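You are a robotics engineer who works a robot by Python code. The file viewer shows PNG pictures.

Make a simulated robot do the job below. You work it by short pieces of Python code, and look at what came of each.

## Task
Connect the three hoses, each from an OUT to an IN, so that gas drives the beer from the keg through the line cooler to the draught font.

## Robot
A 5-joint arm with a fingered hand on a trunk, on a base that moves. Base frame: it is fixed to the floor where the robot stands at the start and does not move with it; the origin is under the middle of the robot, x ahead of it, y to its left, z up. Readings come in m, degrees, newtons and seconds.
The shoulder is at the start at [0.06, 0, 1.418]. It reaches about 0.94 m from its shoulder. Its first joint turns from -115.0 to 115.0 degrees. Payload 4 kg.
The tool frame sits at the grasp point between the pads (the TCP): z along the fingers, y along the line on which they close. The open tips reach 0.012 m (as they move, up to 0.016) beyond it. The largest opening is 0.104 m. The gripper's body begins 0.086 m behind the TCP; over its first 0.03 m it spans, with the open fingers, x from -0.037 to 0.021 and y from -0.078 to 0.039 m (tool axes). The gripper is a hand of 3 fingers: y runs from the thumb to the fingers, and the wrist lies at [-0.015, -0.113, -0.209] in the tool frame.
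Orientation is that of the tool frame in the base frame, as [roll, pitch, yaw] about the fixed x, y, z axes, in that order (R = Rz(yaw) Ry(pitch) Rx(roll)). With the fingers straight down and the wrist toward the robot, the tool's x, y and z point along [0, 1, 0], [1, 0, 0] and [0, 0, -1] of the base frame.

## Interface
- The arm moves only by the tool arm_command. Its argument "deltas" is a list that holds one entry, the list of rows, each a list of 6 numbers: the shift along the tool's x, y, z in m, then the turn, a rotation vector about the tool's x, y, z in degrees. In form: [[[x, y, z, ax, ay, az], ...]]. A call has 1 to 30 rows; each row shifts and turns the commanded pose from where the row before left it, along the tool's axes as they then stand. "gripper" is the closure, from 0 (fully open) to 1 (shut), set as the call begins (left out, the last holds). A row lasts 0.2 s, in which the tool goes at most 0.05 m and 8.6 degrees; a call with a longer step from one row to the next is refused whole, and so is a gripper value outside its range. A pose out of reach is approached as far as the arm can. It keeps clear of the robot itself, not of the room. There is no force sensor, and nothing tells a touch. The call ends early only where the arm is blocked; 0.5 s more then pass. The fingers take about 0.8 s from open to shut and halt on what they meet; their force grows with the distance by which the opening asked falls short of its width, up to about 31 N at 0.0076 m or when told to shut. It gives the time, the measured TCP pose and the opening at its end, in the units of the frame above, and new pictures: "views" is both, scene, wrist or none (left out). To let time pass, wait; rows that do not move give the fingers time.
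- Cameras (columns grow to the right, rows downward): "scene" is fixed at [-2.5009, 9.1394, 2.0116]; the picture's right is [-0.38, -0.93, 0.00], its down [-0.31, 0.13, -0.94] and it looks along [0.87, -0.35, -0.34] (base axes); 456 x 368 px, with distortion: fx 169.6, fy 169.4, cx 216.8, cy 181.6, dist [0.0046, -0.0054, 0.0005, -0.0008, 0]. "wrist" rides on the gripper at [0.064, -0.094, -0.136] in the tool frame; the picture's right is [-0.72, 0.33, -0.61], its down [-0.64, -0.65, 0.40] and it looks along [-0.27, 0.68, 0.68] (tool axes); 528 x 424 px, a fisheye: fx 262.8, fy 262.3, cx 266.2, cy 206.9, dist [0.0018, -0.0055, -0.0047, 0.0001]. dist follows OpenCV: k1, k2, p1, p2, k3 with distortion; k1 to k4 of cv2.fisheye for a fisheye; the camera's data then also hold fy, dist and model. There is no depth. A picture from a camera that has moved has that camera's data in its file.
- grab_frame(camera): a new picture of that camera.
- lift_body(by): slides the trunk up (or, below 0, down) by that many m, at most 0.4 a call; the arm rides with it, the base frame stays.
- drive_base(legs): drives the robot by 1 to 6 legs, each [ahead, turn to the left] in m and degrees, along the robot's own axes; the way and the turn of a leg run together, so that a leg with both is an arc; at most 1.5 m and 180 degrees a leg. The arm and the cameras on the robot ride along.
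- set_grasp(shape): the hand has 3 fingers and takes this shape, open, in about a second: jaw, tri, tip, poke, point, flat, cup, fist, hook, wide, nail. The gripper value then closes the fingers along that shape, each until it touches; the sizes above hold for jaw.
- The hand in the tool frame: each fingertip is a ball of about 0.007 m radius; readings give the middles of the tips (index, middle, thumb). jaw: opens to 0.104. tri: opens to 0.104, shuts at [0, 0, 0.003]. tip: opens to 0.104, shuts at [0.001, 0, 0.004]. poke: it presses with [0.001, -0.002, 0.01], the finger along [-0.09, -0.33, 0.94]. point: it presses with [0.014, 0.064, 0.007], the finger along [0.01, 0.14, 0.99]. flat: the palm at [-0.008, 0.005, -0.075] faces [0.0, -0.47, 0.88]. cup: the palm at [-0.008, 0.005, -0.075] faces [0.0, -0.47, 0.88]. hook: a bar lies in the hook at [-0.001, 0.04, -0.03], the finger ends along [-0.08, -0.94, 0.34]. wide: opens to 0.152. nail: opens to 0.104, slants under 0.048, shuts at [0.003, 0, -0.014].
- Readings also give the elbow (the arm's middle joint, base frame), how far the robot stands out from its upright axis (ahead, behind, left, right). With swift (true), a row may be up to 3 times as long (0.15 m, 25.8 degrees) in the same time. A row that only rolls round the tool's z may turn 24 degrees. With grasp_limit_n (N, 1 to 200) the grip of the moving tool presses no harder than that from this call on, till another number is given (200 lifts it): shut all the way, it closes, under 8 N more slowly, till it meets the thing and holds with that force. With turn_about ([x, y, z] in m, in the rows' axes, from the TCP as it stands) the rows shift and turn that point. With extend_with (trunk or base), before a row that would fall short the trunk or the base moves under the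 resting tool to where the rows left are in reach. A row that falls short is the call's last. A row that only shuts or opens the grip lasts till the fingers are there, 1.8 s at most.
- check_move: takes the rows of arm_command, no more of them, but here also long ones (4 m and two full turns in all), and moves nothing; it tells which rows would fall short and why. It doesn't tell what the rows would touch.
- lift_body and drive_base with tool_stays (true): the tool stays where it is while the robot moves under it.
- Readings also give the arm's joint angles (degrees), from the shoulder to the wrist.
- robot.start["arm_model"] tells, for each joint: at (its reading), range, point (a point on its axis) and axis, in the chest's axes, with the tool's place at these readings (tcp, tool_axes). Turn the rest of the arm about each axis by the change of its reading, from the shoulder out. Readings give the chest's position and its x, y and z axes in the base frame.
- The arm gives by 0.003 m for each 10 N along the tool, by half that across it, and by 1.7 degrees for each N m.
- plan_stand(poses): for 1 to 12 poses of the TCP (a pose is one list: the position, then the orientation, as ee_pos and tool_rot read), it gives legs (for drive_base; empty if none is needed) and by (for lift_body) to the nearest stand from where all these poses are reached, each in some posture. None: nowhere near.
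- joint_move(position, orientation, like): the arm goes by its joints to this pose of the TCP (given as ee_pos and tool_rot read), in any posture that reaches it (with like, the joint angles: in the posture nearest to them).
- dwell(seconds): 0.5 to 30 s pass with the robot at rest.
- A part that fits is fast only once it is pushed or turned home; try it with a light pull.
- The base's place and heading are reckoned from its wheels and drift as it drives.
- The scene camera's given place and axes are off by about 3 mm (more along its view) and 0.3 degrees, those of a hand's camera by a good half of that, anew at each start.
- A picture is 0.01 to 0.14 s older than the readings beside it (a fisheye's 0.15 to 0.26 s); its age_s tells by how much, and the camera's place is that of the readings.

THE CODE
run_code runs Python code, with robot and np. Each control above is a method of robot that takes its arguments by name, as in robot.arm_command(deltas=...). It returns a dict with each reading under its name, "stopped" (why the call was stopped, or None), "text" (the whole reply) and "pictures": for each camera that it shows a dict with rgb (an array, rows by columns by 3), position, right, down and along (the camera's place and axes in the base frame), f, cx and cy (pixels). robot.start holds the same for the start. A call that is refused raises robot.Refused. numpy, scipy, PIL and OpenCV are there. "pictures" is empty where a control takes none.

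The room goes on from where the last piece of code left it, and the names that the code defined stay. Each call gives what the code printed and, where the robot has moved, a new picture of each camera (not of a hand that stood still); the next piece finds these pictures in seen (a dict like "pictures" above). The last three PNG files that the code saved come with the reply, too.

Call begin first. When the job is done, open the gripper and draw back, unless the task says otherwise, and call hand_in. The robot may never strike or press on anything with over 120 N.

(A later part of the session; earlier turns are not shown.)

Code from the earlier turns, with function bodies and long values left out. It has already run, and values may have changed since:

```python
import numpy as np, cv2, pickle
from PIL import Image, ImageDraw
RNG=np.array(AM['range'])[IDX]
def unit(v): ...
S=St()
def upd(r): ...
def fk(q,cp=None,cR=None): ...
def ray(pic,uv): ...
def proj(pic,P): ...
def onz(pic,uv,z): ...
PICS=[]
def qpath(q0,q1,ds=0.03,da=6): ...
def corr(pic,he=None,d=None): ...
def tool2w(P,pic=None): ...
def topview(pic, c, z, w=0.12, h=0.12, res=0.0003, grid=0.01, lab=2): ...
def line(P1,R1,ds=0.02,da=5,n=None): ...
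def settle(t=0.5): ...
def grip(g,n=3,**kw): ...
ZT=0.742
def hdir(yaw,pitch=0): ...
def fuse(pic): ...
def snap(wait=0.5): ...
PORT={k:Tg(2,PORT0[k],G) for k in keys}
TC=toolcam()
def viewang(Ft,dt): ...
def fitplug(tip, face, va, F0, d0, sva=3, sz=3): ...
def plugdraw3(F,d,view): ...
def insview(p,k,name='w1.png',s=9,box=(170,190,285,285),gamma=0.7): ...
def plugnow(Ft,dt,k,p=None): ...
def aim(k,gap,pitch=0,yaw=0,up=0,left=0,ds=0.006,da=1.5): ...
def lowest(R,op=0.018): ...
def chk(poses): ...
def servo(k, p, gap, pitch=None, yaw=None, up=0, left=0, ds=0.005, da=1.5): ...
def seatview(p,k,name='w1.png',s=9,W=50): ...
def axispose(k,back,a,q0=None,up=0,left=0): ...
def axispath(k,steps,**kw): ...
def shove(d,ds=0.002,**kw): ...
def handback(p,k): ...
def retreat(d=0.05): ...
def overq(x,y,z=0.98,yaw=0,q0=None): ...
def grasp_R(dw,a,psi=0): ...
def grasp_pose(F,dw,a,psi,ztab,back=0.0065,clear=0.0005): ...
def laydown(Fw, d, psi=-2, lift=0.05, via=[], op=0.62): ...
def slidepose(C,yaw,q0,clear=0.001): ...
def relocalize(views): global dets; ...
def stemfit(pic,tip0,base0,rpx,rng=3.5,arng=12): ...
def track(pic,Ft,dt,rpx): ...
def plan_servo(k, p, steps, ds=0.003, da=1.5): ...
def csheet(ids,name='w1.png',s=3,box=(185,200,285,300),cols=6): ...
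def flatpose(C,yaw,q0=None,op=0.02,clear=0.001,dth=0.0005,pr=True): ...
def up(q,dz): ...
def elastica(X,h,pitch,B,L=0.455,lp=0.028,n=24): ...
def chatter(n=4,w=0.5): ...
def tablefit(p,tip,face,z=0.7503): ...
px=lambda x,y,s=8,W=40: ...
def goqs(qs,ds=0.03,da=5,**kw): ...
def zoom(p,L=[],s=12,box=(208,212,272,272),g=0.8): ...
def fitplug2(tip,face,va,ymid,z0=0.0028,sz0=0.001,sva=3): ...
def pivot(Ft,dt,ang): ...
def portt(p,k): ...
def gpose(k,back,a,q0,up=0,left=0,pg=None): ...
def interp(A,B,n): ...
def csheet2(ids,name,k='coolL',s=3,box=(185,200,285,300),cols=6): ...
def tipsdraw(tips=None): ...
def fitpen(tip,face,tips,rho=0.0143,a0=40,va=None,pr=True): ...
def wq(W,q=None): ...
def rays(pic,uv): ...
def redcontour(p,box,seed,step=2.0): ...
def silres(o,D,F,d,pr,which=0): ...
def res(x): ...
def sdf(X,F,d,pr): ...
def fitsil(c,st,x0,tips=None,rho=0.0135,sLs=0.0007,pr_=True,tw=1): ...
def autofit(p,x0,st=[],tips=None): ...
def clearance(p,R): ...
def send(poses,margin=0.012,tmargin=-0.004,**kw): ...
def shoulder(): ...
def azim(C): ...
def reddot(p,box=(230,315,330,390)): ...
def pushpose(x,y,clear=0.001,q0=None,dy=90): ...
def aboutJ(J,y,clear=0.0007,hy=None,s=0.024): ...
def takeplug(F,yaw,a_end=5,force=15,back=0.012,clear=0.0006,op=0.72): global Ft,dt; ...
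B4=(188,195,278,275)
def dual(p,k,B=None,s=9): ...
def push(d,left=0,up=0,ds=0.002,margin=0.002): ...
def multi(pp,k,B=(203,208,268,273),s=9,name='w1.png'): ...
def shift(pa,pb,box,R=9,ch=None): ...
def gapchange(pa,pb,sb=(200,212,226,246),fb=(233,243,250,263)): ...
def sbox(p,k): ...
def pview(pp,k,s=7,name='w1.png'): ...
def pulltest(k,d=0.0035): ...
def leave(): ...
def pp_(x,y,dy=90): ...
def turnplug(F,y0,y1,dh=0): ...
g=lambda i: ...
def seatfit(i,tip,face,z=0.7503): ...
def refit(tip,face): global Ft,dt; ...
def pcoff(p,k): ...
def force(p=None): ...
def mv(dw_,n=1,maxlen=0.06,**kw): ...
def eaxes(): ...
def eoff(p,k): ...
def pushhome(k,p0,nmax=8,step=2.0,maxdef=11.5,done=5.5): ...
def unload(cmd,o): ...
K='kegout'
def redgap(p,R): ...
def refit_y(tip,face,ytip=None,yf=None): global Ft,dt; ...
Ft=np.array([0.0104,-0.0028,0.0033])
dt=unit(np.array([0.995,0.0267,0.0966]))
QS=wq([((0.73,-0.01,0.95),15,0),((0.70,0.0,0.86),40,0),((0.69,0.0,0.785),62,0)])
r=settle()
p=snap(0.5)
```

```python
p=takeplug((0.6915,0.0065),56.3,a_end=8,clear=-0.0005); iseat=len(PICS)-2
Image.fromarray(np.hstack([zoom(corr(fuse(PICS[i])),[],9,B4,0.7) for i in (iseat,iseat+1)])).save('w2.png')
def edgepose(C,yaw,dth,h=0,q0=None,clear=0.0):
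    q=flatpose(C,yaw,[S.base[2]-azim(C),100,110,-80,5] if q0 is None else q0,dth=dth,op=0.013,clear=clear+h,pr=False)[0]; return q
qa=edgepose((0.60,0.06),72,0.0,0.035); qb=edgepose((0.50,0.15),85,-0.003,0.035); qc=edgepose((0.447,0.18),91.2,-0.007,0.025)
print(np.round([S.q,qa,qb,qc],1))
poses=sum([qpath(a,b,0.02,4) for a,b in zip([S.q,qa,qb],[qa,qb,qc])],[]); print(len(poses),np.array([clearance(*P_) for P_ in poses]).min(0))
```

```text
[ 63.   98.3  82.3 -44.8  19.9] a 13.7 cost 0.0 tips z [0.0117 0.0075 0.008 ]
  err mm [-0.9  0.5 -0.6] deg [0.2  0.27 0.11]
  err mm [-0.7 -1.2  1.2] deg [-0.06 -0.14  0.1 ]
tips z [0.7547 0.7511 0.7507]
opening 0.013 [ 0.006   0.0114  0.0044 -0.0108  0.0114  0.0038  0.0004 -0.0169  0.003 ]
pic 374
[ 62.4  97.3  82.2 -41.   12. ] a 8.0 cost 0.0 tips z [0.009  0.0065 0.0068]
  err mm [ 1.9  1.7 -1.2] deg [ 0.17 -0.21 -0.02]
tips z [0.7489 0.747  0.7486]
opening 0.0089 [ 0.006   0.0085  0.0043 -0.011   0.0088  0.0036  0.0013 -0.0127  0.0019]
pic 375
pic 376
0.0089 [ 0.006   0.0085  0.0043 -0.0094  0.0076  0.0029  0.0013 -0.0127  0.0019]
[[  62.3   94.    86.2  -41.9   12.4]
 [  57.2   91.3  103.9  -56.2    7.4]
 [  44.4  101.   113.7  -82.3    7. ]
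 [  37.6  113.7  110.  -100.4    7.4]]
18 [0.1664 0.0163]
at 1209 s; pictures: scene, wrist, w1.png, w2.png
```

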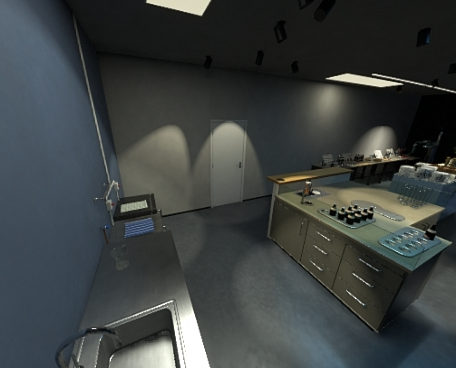

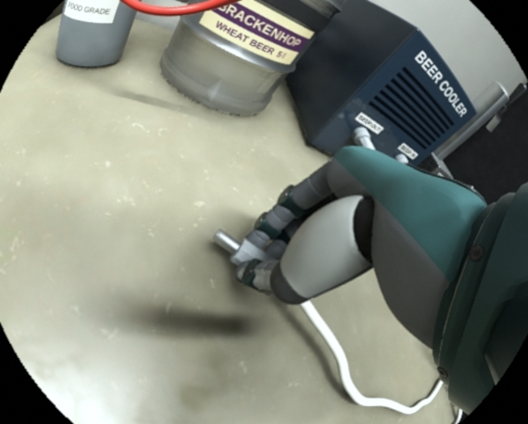

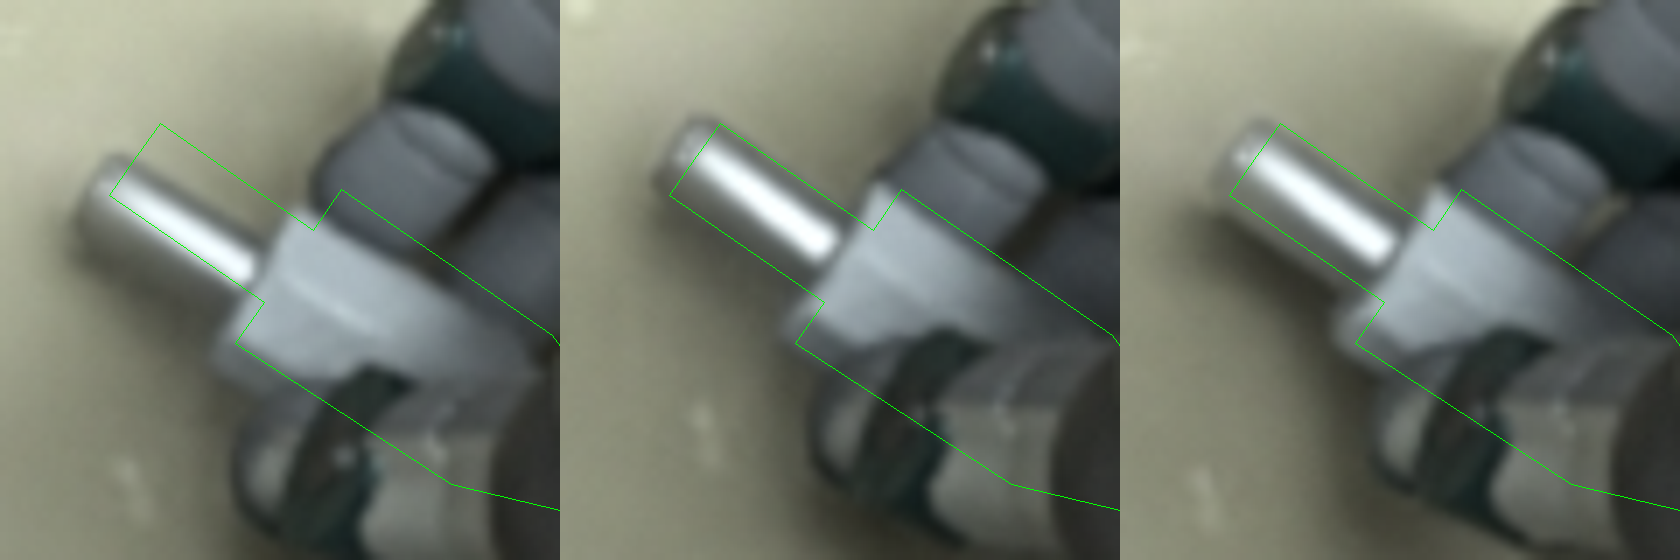

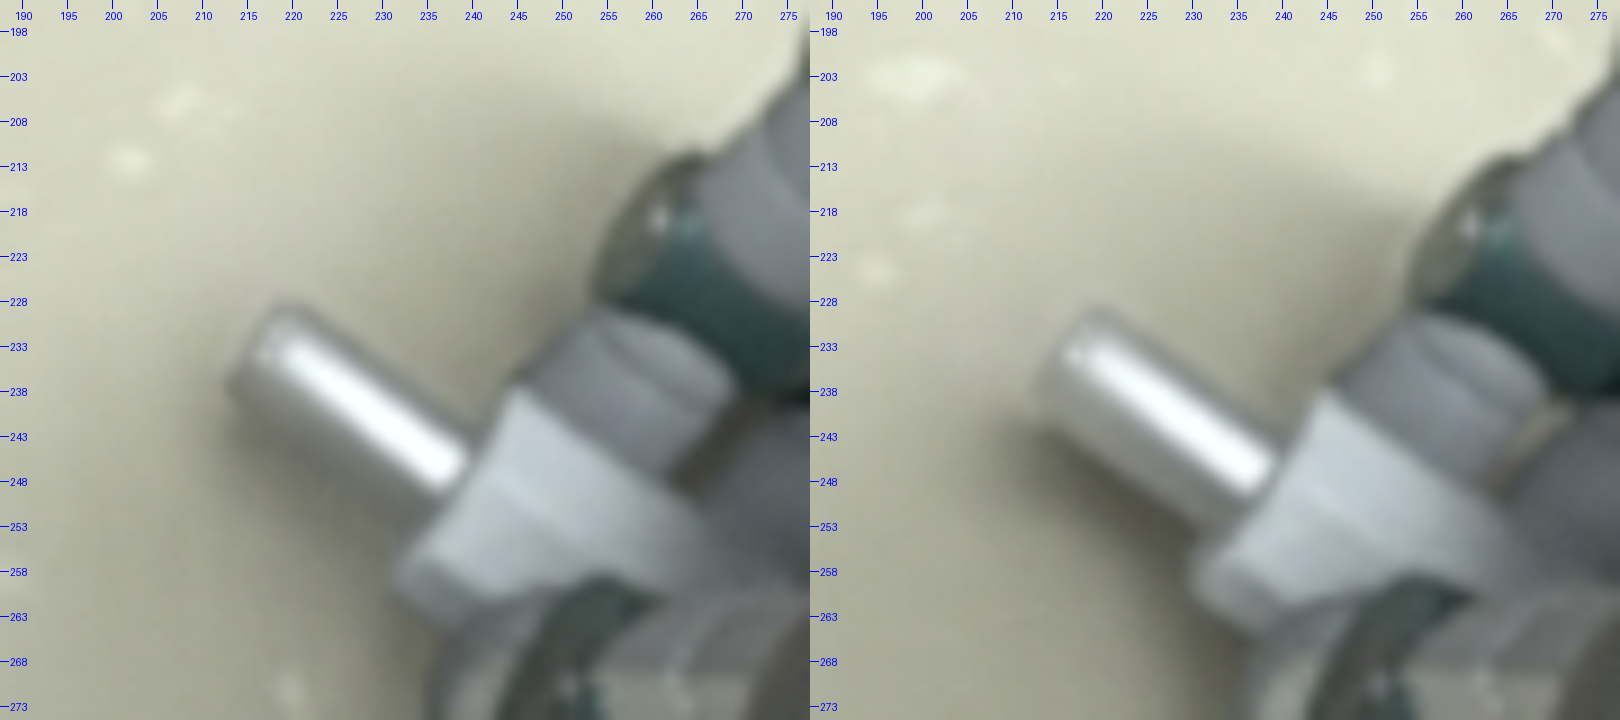

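```python
Ft,dt=seatfit(iseat,(216.3,233.2),(238.0,249.3)) if False else (Ft,dt)
ps=corr(fuse(PICS[iseat])); T_,F_=[(onz(ps,np.array(u,float),0.7503)-ps['tp'])@ps['tR'] for u in ((216.3,233.2),(238.0,249.3))]; print((T_*1000).round(1),(F_*1000).round(1))
if chk(poses):
    send(poses); p=snap(0.5); print(S.op,np.array(S.r['fingertips']).ravel(),S.p)
    Image.fromarray(topview(p,(0.45,0.19),ZT,0.16,0.10,0.00015,0.01,1)).save('w1.png')
    Image.fromarray(zoom(p,[],9,B4,0.7)).save('w2.png')
```

```text
[30.7 -2.1  6.2] [13.1 -3.   3.6]
would fall short: row 11 (row 11: the arm can't take that pose from this posture; short by 0.01 m and 1.0 degrees; no clear posture reaches the last pose from here; with extend_with the robot looks for a place from which the rows are in reach)
at 1209 s; pictures: scene, wrist
```

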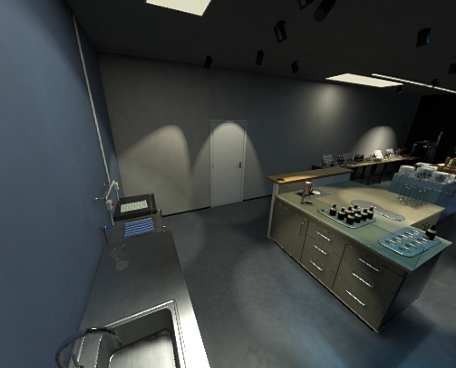

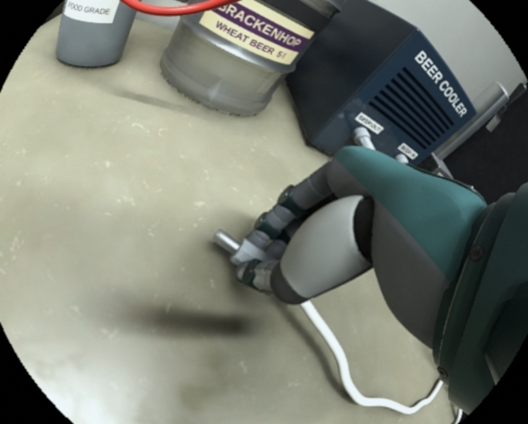

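```python
mv([0,0,0.012],1)
r=upd(robot.drive_base(legs=[[-0.17,0]])); print(r['stopped'],S.base,shoulder(),S.p,S.op)
sh=shoulder(); Ce=(0.447,sh[1]+(0.447-sh[0])*np.tan(np.radians(11.5))); print(Ce)
qb=edgepose((0.50,Ce[1]-0.06),82,-0.003,0.035); qc=edgepose(Ce,91.2,-0.007,0.025); qd=edgepose(Ce,91.2,-0.007,0.0)
flatpose(Ce,91.2,qd,dth=-0.007,op=0.013,clear=0)
poses=sum([qpath(a,b,0.02,4) for a,b in zip([S.q,qb],[qb,qc])],[]); print(len(poses),np.array([clearance(*P_) for P_ in poses]).min(0))
chk(poses+qpath(qc,qd,0.01,3))
```

```text
None [ 0.0328 -0.0325 45.1   ] [0.0753 0.009 ] [ 0.5649 -0.1192  0.7841] 0.0089
(0.447, np.float64(0.08463331580568188))
[ 36.5 108.4  96.1 -81.7   8.6] a 7.7 cost 0.0 tips z [ 0.0093  0.007  -0.    ]
14 [0.2823 0.0163]
every row is in reach
at 1212 s; pictures: scene, wrist
```

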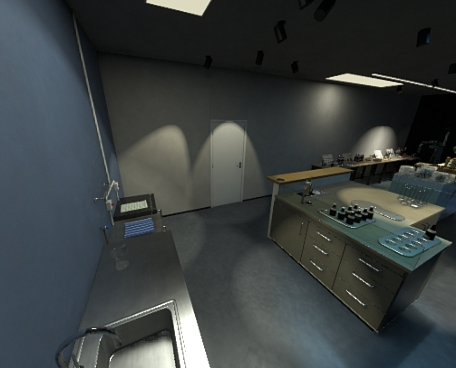

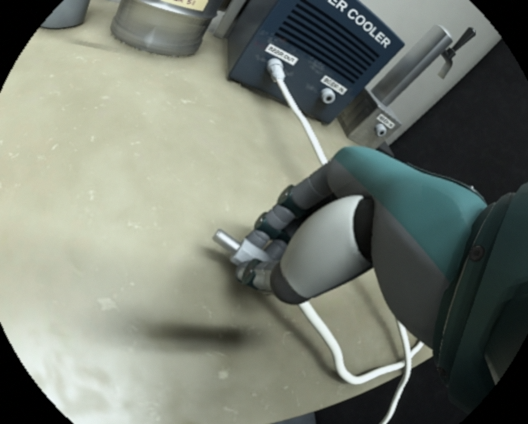

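```python
send(poses); p=snap(0.5); print(S.op,np.array(S.r['fingertips']).ravel(),S.p)
Image.fromarray(topview(p,(0.45,0.11),ZT,0.18,0.10,0.00015,0.01,1)).save('w1.png')
Image.fromarray(zoom(p,[],9,B4,0.7)).save('w2.png')
```

```text
err mm [-1.3  0.9  0.8] deg [ 0.03 -0.04 -0.24]
pic 377
0.0084 [ 0.0066  0.0086  0.0046 -0.0116  0.0096  0.0031 -0.0005 -0.0135  0.0018] [0.4445 0.0861 0.7752]
at 1220 s; pictures: scene, wrist, w1.png, w2.png
```

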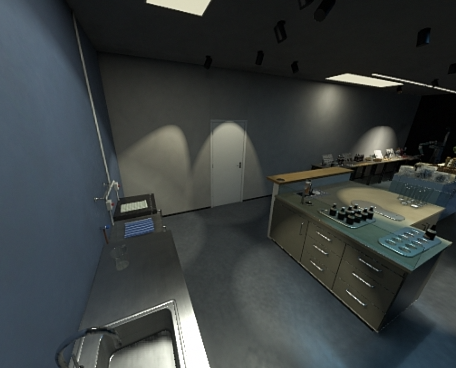

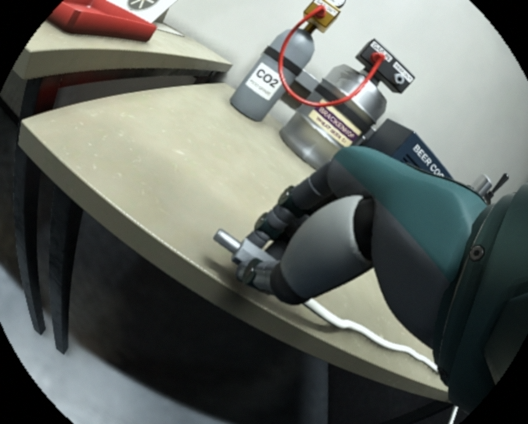

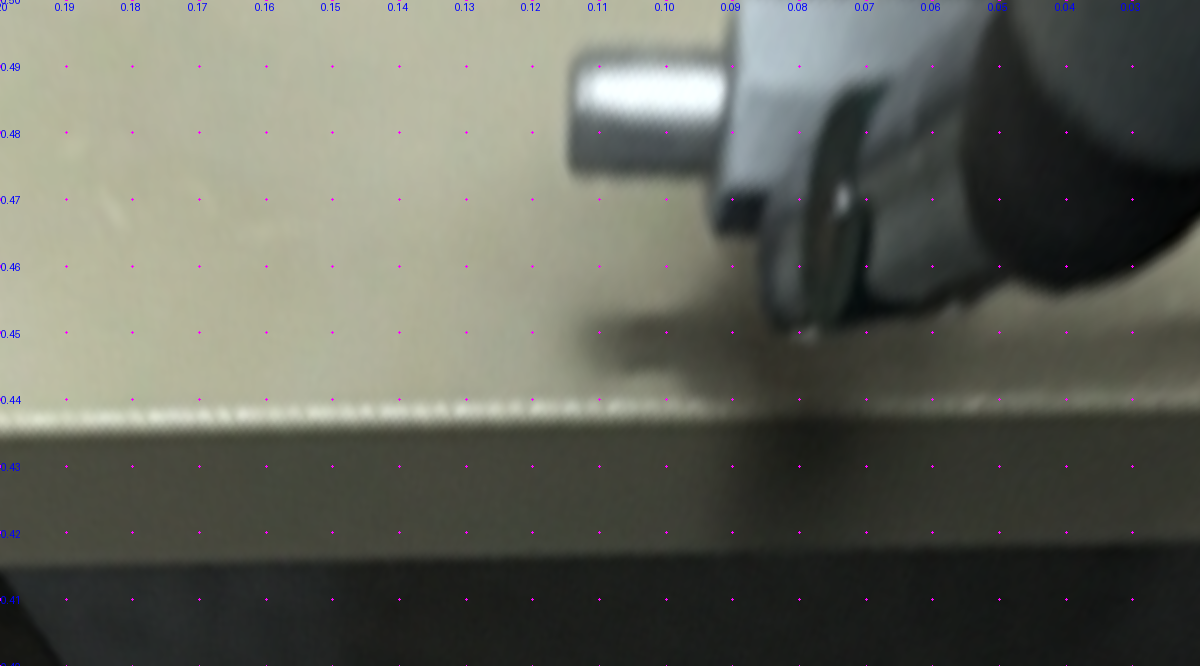

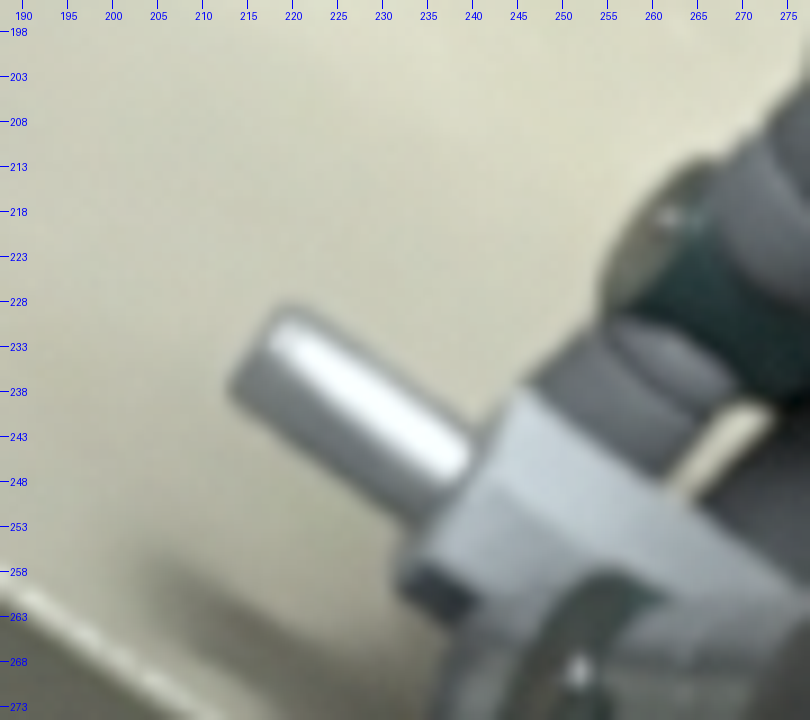

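```python
Ce=(0.442,0.0846); qd=edgepose(Ce,91.3,-0.007,0.0); Pd,Rd=fk(qd)
send(line(Pd-Rd[:,2]*0.012,Rd,ds=0.005),tmargin=-0.012); r=settle(); print(S.p-(Pd-Rd[:,2]*0.012))
send(line(Pd-Rd[:,2]*0.005,Rd,ds=0.004),tmargin=-0.012); r=settle(); print('tips',tool2w(r['fingertips']).round(4)); p1=snap(0)
grip(1,3,grasp_limit_n=3)
send(line(Pd,Rd,ds=0.002),tmargin=-0.012); r=settle(); print('tips',tool2w(r['fingertips']).round(4),S.op,np.array(r['fingertips']).ravel()); p2=snap(0)
Image.fromarray(np.hstack([zoom(x,[],9,B4,0.7) for x in (p1,p2)])).save('w2.png')
```

```text
err mm [ 1.7 -0.2 -1.3] deg [-0.29  0.1   0.02]
[ 0.0019 -0.     -0.0014]
  err mm [ 0.  -1.1  1.4] deg [-0.2   0.21  0.13]
tips [[0.4473 0.0894 0.7554]
 [0.4501 0.0727 0.7543]
 [0.4272 0.0825 0.7486]]
pic 378
opening 0.007 [ 0.0059  0.0092  0.0037 -0.011   0.0094  0.0033  0.0006 -0.0149  0.0031]
  err mm [-1.7  0.1  0.3] deg [ 0.12 -0.07 -0.11]
tips [[0.4486 0.0919 0.7501]
 [0.4501 0.0754 0.7489]
 [0.4261 0.0862 0.7418]] 0.0097 [ 0.0059  0.0092  0.0037 -0.0107  0.0099  0.003   0.0006 -0.0149  0.0031]
pic 379
at 1226 s; pictures: scene, wrist, w2.png
```

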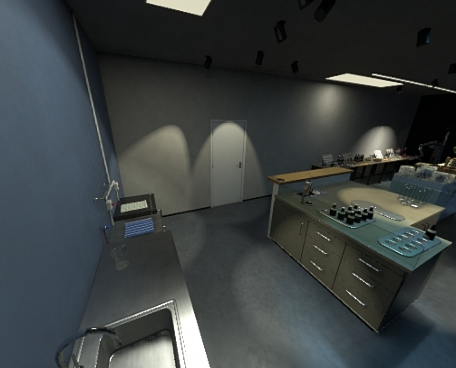

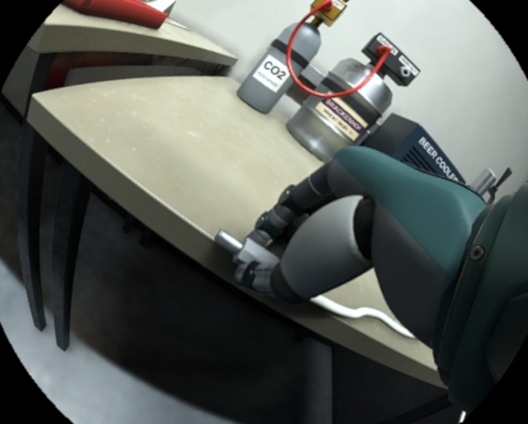

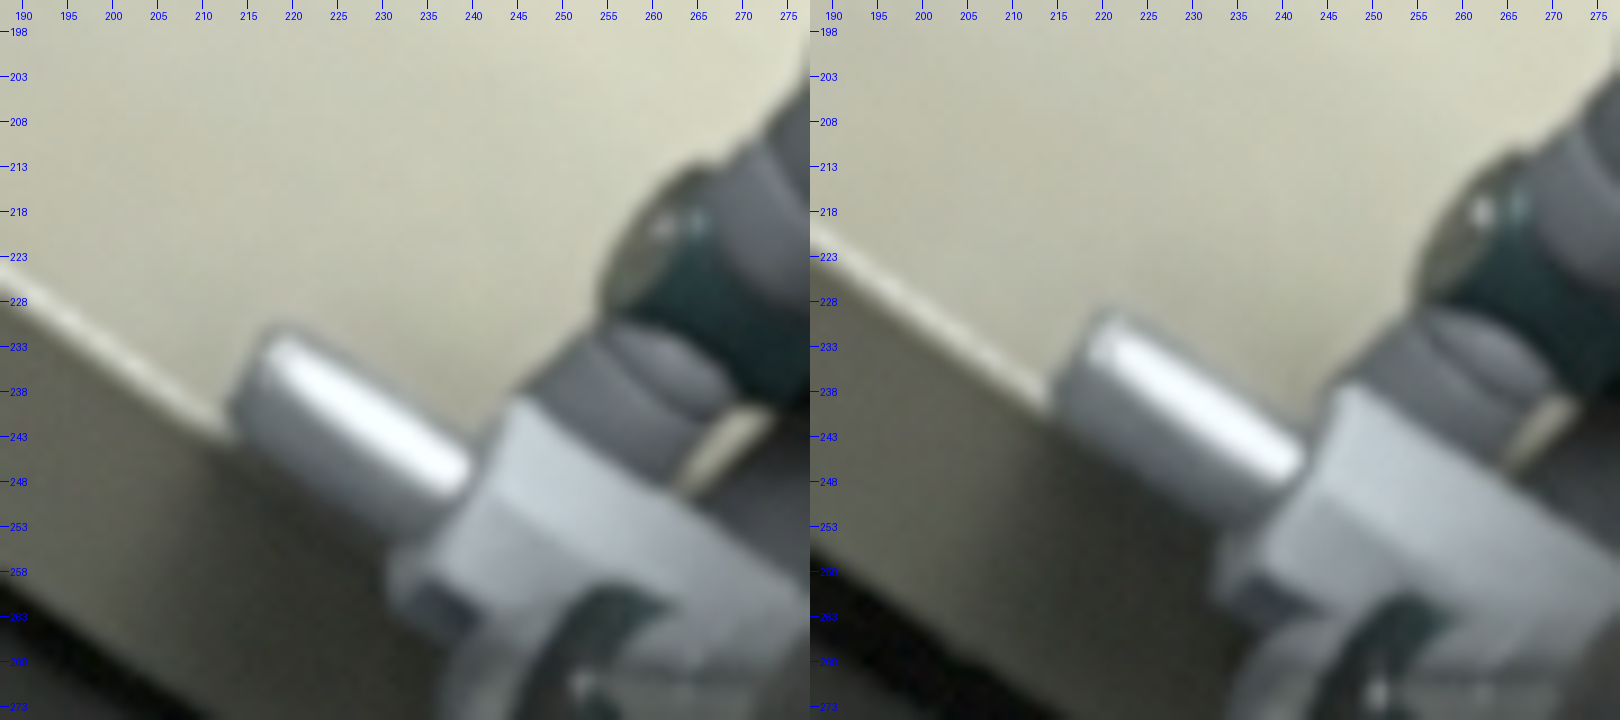

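```python
def toolpt(u,yy):
    o=np.array(TC['position']); r_=ray(TC,np.array(u,float)); return o+r_*(yy-o[1])/r_[1]
for nm,tip,face in [('red',(220.5,232.6),(241.3,248.5)),('w 1st',(218.4,237.4),(240.0,253.4)),('w 2nd',(219.8,235.2),(241.3,251.3)),('w 3rd',(216.3,233.2),(238.0,249.3)),('p1',(215.3,235.8),(237.6,250.2)),('p2',(217.6,234.3),(240.0,249.3))]:
    T_,F_=toolpt(tip,-0.0025),toolpt(face,-0.0025); print(nm,(T_*1000).round(1),(F_*1000).round(1),np.linalg.norm(T_-F_).round(4))
ps=p2; print([((onz(ps,np.array(u,float),0.7503)-ps['tp'])@ps['tR']*1000).round(1) for u in ((217.6,234.3),(240.0,249.3))],[onz(ps,np.array(u,float),0.7503).round(4) for u in ((217.6,234.3),(240.0,249.3))])
Image.fromarray(topview(p2,(0.44,0.11),ZT,0.12,0.06,0.0001,0.01,1)).save('w1.png')
```

```text
red [29.6 -2.5  1.9] [12.2 -2.5  1.1] 0.0174
w 1st [27.6 -2.5  7.9] [ 9.3 -2.5  6.8] 0.0184
w 2nd [28.4 -2.5  4.7] [10.3 -2.5  3.7] 0.0181
w 3rd [30.9 -2.5  5.5] [12.8 -2.5  4.3] 0.0181
p1 [29.8 -2.5  8.8] [12.3 -2.5  5.5] 0.0178
p2 [29.7 -2.5  5.6] [12.1 -2.5  2.8] 0.0179
[array([30.7, -5.2,  1.4]), array([13.4, -4.9, -0.9])] [array([0.4327, 0.1153, 0.7503]), array([0.4334, 0.0979, 0.7503])]
at 1226 s; pictures: w1.png
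```

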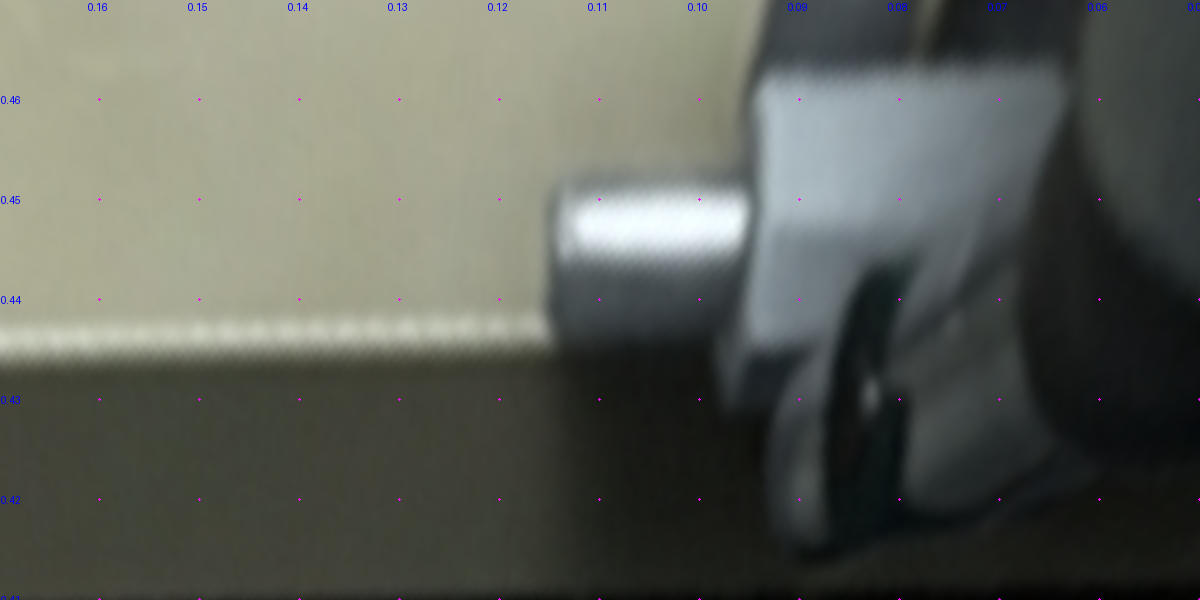

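```python
def edgepose(C,yaw,dth,h=0,q0=None,clear=0.0,op=0.0105,pr=False):
    return flatpose(C,yaw,[S.base[2]-azim(C),100,110,-80,5] if q0 is None else q0,dth=dth,op=op,clear=clear+h,pr=pr)[0]
Ce=(0.4445,0.081); qd=edgepose(Ce,91.3,-0.0095,0.0,clear=-0.0005,pr=True); Pd,Rd=fk(qd)
poses=line(S.p+np.array([0.001,0,0.004]),S.R,ds=0.004)
send(poses,tmargin=-0.015)
poses=line(Pd-Rd[:,2]*0.005,Rd,ds=0.004)
if chk(poses):
    send(poses,tmargin=-0.015); r=settle(); print('tips',tool2w(r['fingertips']).round(4))
    send(line(Pd,Rd,ds=0.002),tmargin=-0.015); r=settle(); print('tips',tool2w(r['fingertips']).round(4),S.op,np.array(r['fingertips']).ravel()); p3=snap(0)
    Image.fromarray(np.hstack([zoom(x,[],9,B4,0.7) for x in (p2,p3)])).save('w2.png')
```

```text
[ 37.  114.2  91.7 -91.4   7.5] a 7.7 cost 0.0 tips z [ 0.0087  0.0065 -0.003 ]
  err mm [ 2.2 -0.6 -0.3] deg [-0.01  0.1   0.01]
every row is in reach
  err mm [-0.4  1.2 -1.3] deg [ 0.13 -0.36  0.02]
tips [[0.4493 0.0887 0.7523]
 [0.451  0.0721 0.7512]
 [0.4283 0.0829 0.7407]]
  err mm [-0.1 -2.4  1. ] deg [ 0.12 -0.26 -0.17]
tips [[0.4485 0.0859 0.7498]
 [0.4536 0.0689 0.748 ]
 [0.4333 0.0804 0.7418]] 0.0081 [ 0.0063  0.0057  0.0028 -0.0112  0.009   0.0043  0.0011 -0.0116  0.0019]
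pic 380
at 1230 s; pictures: scene, wrist, w2.png
```

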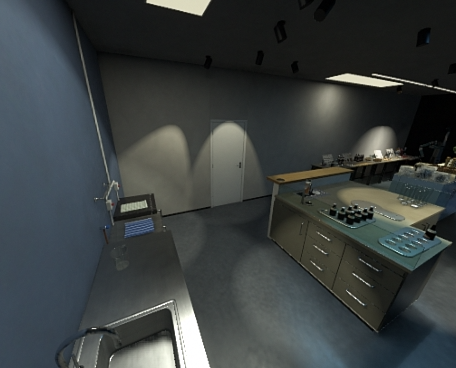

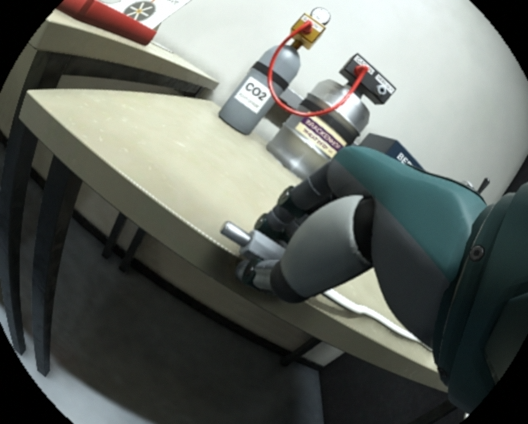

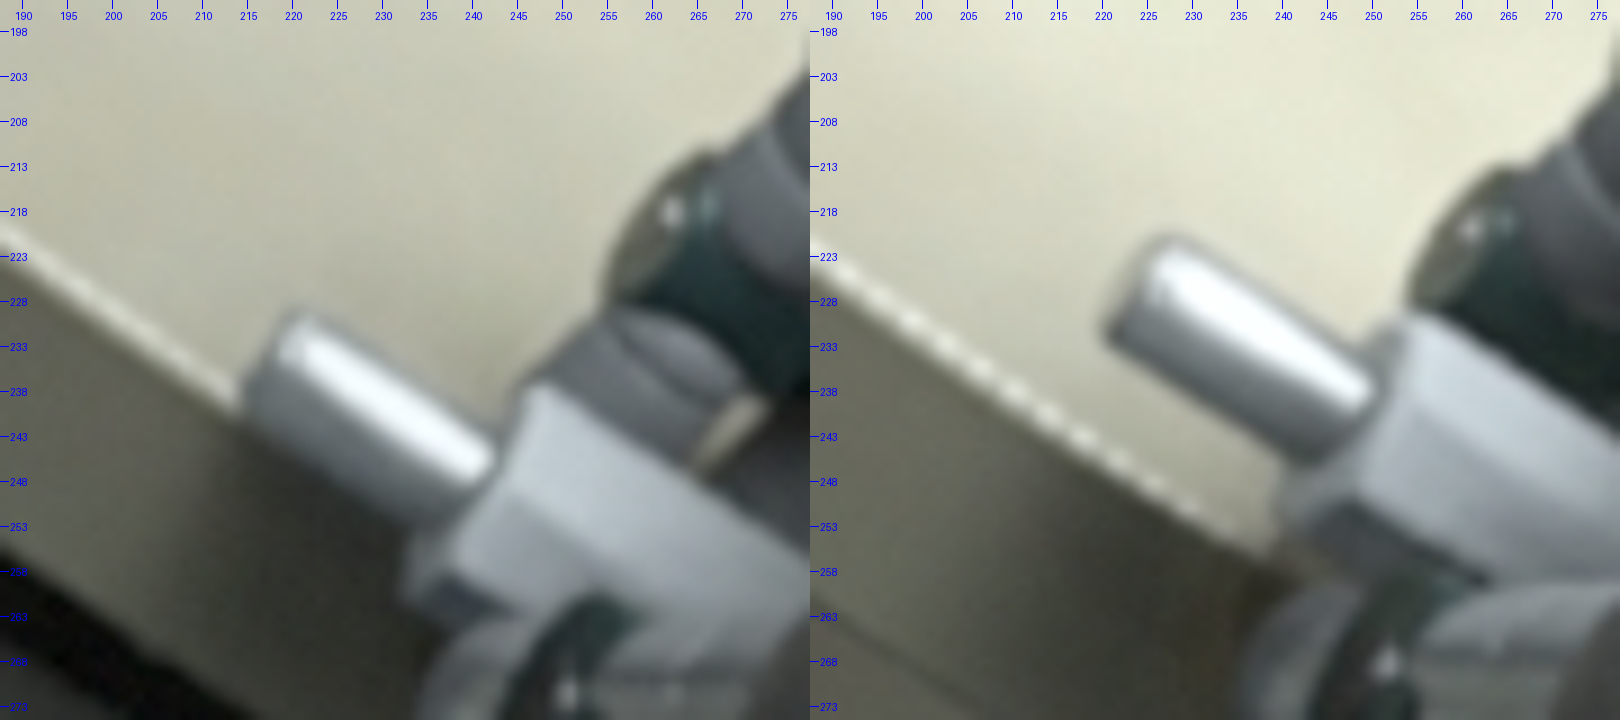

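```python
mv([-0.002,0,0.006],2); mv([0,0,0.014],2); p4=snap(0); print(S.op,np.array(S.r['fingertips']).ravel())
qb=edgepose((0.52,0.05),86,0.0,0.012); goqs([S.q,qb],ds=0.015,da=4); p5=snap(0.5); print(S.op,np.array(S.r['fingertips']).ravel())
Image.fromarray(np.hstack([zoom(x,[],8,(200,195,300,285),0.7) for x in (p4,p5)])).save('w2.png')
```

```text
pic 381
0.0061 [ 0.0057  0.0054  0.0031 -0.0116  0.0057  0.0036  0.0008 -0.0108  0.0019]
  err mm [ 0.7 -0.2  0.3] deg [0.06 0.14 0.08]
pic 382
0.0043 [ 0.0057  0.0054  0.0031 -0.0116  0.0057  0.0036  0.0008 -0.0101  0.0019]
at 1234 s; pictures: scene, wrist, w2.png
```

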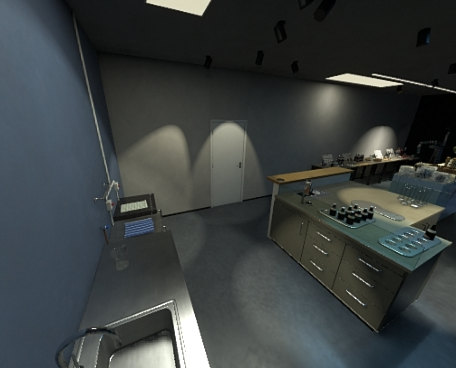

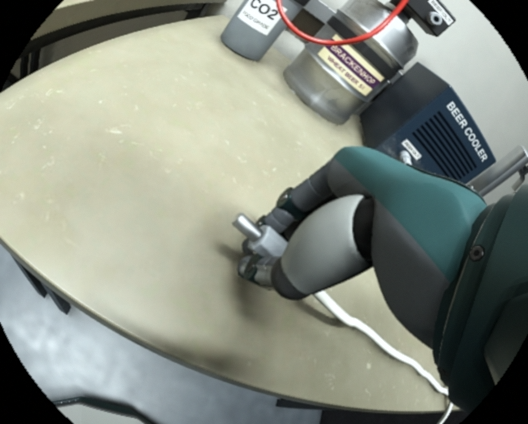

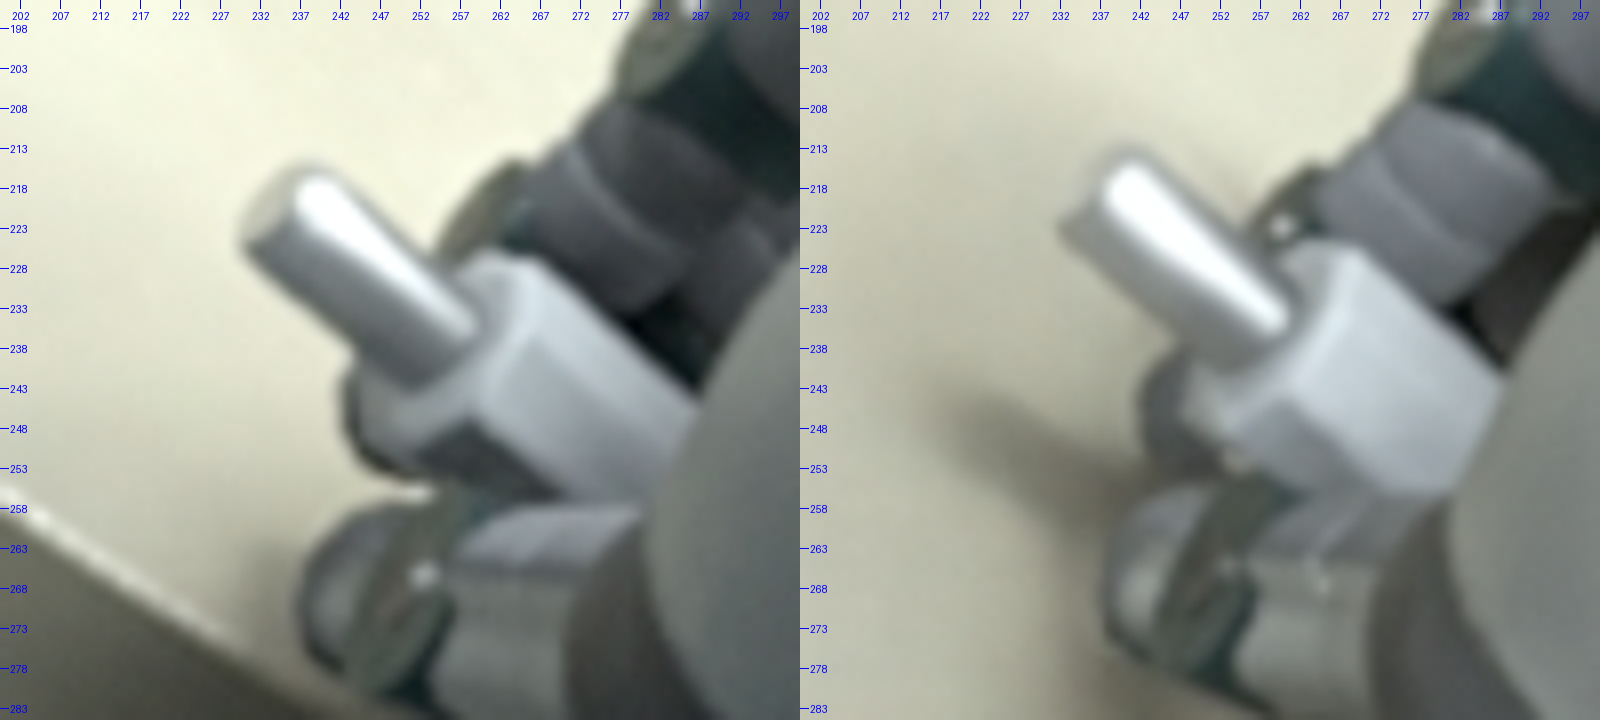

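```python
mv([0,0,-0.010],2); r=settle(); print('tips z',tool2w(r['fingertips'])[:,2])
for gv in (0.93,0.86,0.78,0.68): upd(robot.arm_command(deltas=[[[0]*6]*2],gripper=gv))
mv([0,0,0.02],2); p=snap(0.5)
Image.fromarray(topview(p,(0.52,0.06),0.7503,0.10,0.10,0.000125,0.01,1)).save('w1.png')
Ce=(0.444,0.075)
for dth in (-0.0125,-0.014):
    qd=edgepose(Ce,91.3,dth,0.0,clear=0.0065,op=0.0145,pr=True); print(fk(qd)[1][:,2].round(2)); chk(qpath(S.q,qd,0.02,4))
```

```text
tips z [0.7524 0.7502 0.7519]
pic 383
[ 37.8 114.9  91.8 -94.2   6.4] a 6.9 cost 0.0 tips z [0.0154 0.0135 0.001 ]
[ 0.5   0.13 -0.86]
every row is in reach
[ 37.8 117.4  89.  -97.5   6.2] a 7.1 cost 0.0 tips z [ 0.0154  0.0135 -0.0005]
[ 0.55  0.14 -0.83]
every row is in reach
at 1240 s; pictures: scene, wrist, w1.png
```

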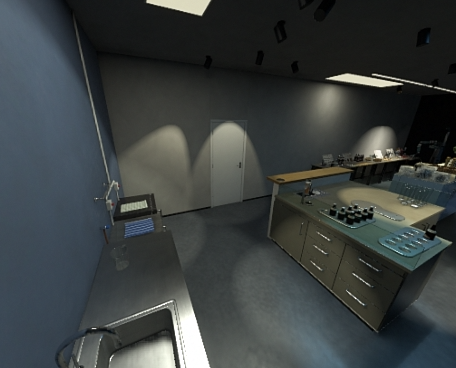

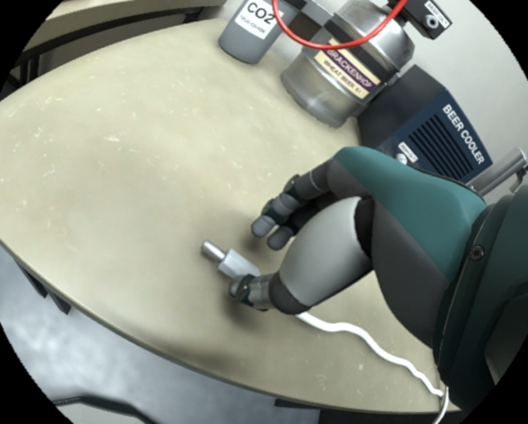

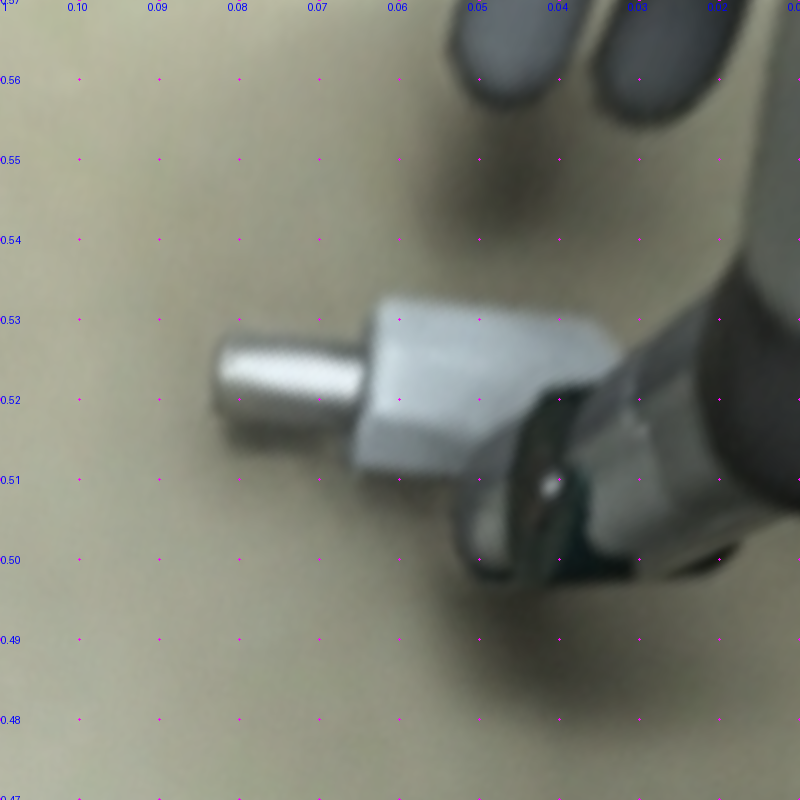

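```python
F=np.array([0.5215,0.0645,0.7503]); yaw=86; C=F-0.0115*hdir(yaw)
qa,Pa,Ra=flatpose(C,yaw,S.q,dth=0.0005,op=0.016,clear=0.0)
goqs([S.q,up(qa,0.006)],ds=0.008,da=3,gripper=0.72); send(line(Pa,Ra,ds=0.003)); r=settle(); print('tips z',tool2w(r['fingertips'])[:,2]); p0=snap(0)
grip(1,6,grasp_limit_n=3); p1=snap(0); print('tips z',tool2w(S.r['fingertips'])[:,2])
grip(1,4,grasp_limit_n=12); p2=snap(0); iseat=len(PICS)-1; mv([0,0,0.02],2); p3=snap(0); print(S.op,np.array(S.r['fingertips']).ravel())
Image.fromarray(np.hstack([zoom(x,[],6,B4,0.7) for x in (p1,p2,p3)])).save('w2.png')
```

```text
[ 42.   96.1  92.2 -48.4   8.8] a 5.7 cost 0.0 tips z [0.0089 0.007  0.0075]
  err mm [-1.6  0.4 -0.9] deg [-0.13  0.41  0.27]
  err mm [1.2 0.7 1.6] deg [-0.17 -0.28  0.1 ]
tips z [0.7521 0.7506 0.7504]
pic 384
opening 0.0123 [ 0.0059  0.0119  0.0051 -0.0111  0.0131  0.0041  0.     -0.0184  0.0031]
pic 385
tips z [0.751  0.7504 0.7508]
opening 0.013 [ 0.0053  0.011   0.0032 -0.0112  0.0121  0.0026  0.0005 -0.0168  0.0032]
pic 386
pic 387
0.013 [ 0.0053  0.011   0.0032 -0.0112  0.0121  0.0026 -0.0011 -0.0172  0.0028]
at 1246 s; pictures: scene, wrist, w2.png
```

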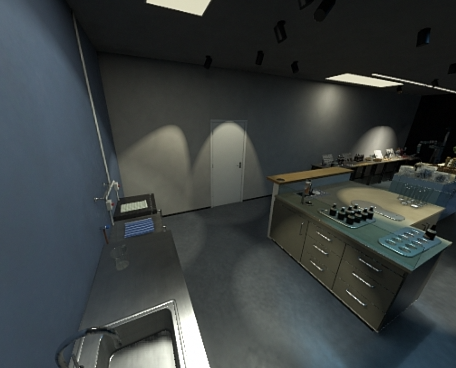

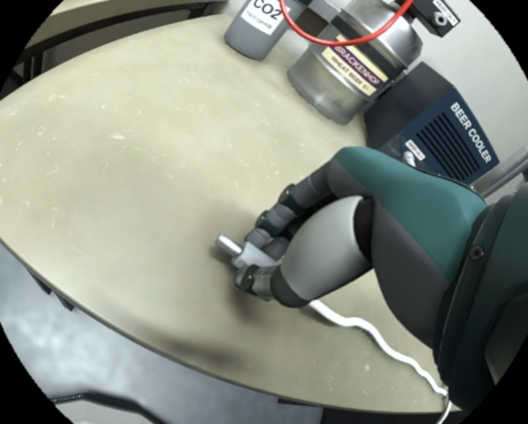

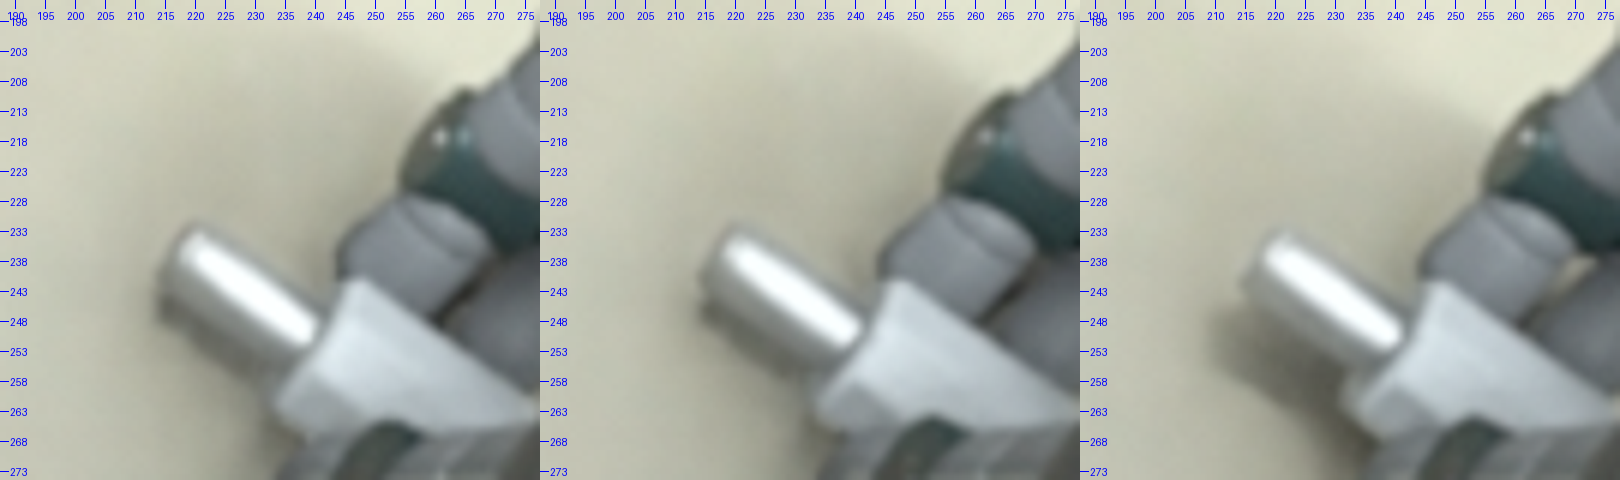

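```python
Ft,dt=seatfit(iseat,(217.4,237.4),(239.6,253.0)); print(Ft,dt)
QS=wq([((0.55,-0.03,0.79),75,0)]); print(np.round(QS,1)); goqs(QS,ds=0.02,da=4)
r=upd(robot.drive_base(legs=[[0.17,0]])); print(r['stopped'],S.base,shoulder(),S.p,S.op)
p=snap(0.5); print(S.op,np.array(S.r['fingertips']).ravel()); dual(p,K)
im=Image.fromarray(p['rgb']).resize((1584,1272),Image.BICUBIC); d=ImageDraw.Draw(im)
for k in PORT:
    u=(proj(p,PORT[k])+0.5)*3; d.ellipse([u[0]-3,u[1]-3,u[0]+3,u[1]+3],outline=(255,0,255))
im.crop((600,0,1584,600)).save('w2.png')
```

```text
tip [28.2 -2.9  8. ] F [ 9.9 -2.8  6.2]
[ 0.0103 -0.0028  0.0062] [ 0.9952 -0.0063  0.0977]
[[ 41.9  92.8  95.9 -49.    8.8]
 [ 53.7  89.5  96.  -47.2   8.5]]
  err mm [-1.7 -1.  -1.9] deg [-0.11  0.04  0.03]
None [ 0.1564  0.086  45.2   ] [0.1954 0.1309] [0.6687 0.0777 0.7933] 0.0116
pic 388
0.0 [ 0.0068  0.0042  0.0035 -0.0109  0.0045  0.0047  0.0002 -0.0086  0.0032]
[217.4005 237.4108] [239.1374 252.6885] 12.875203306631578
at 1250 s; pictures: scene, wrist, w1.png, w2.png
```

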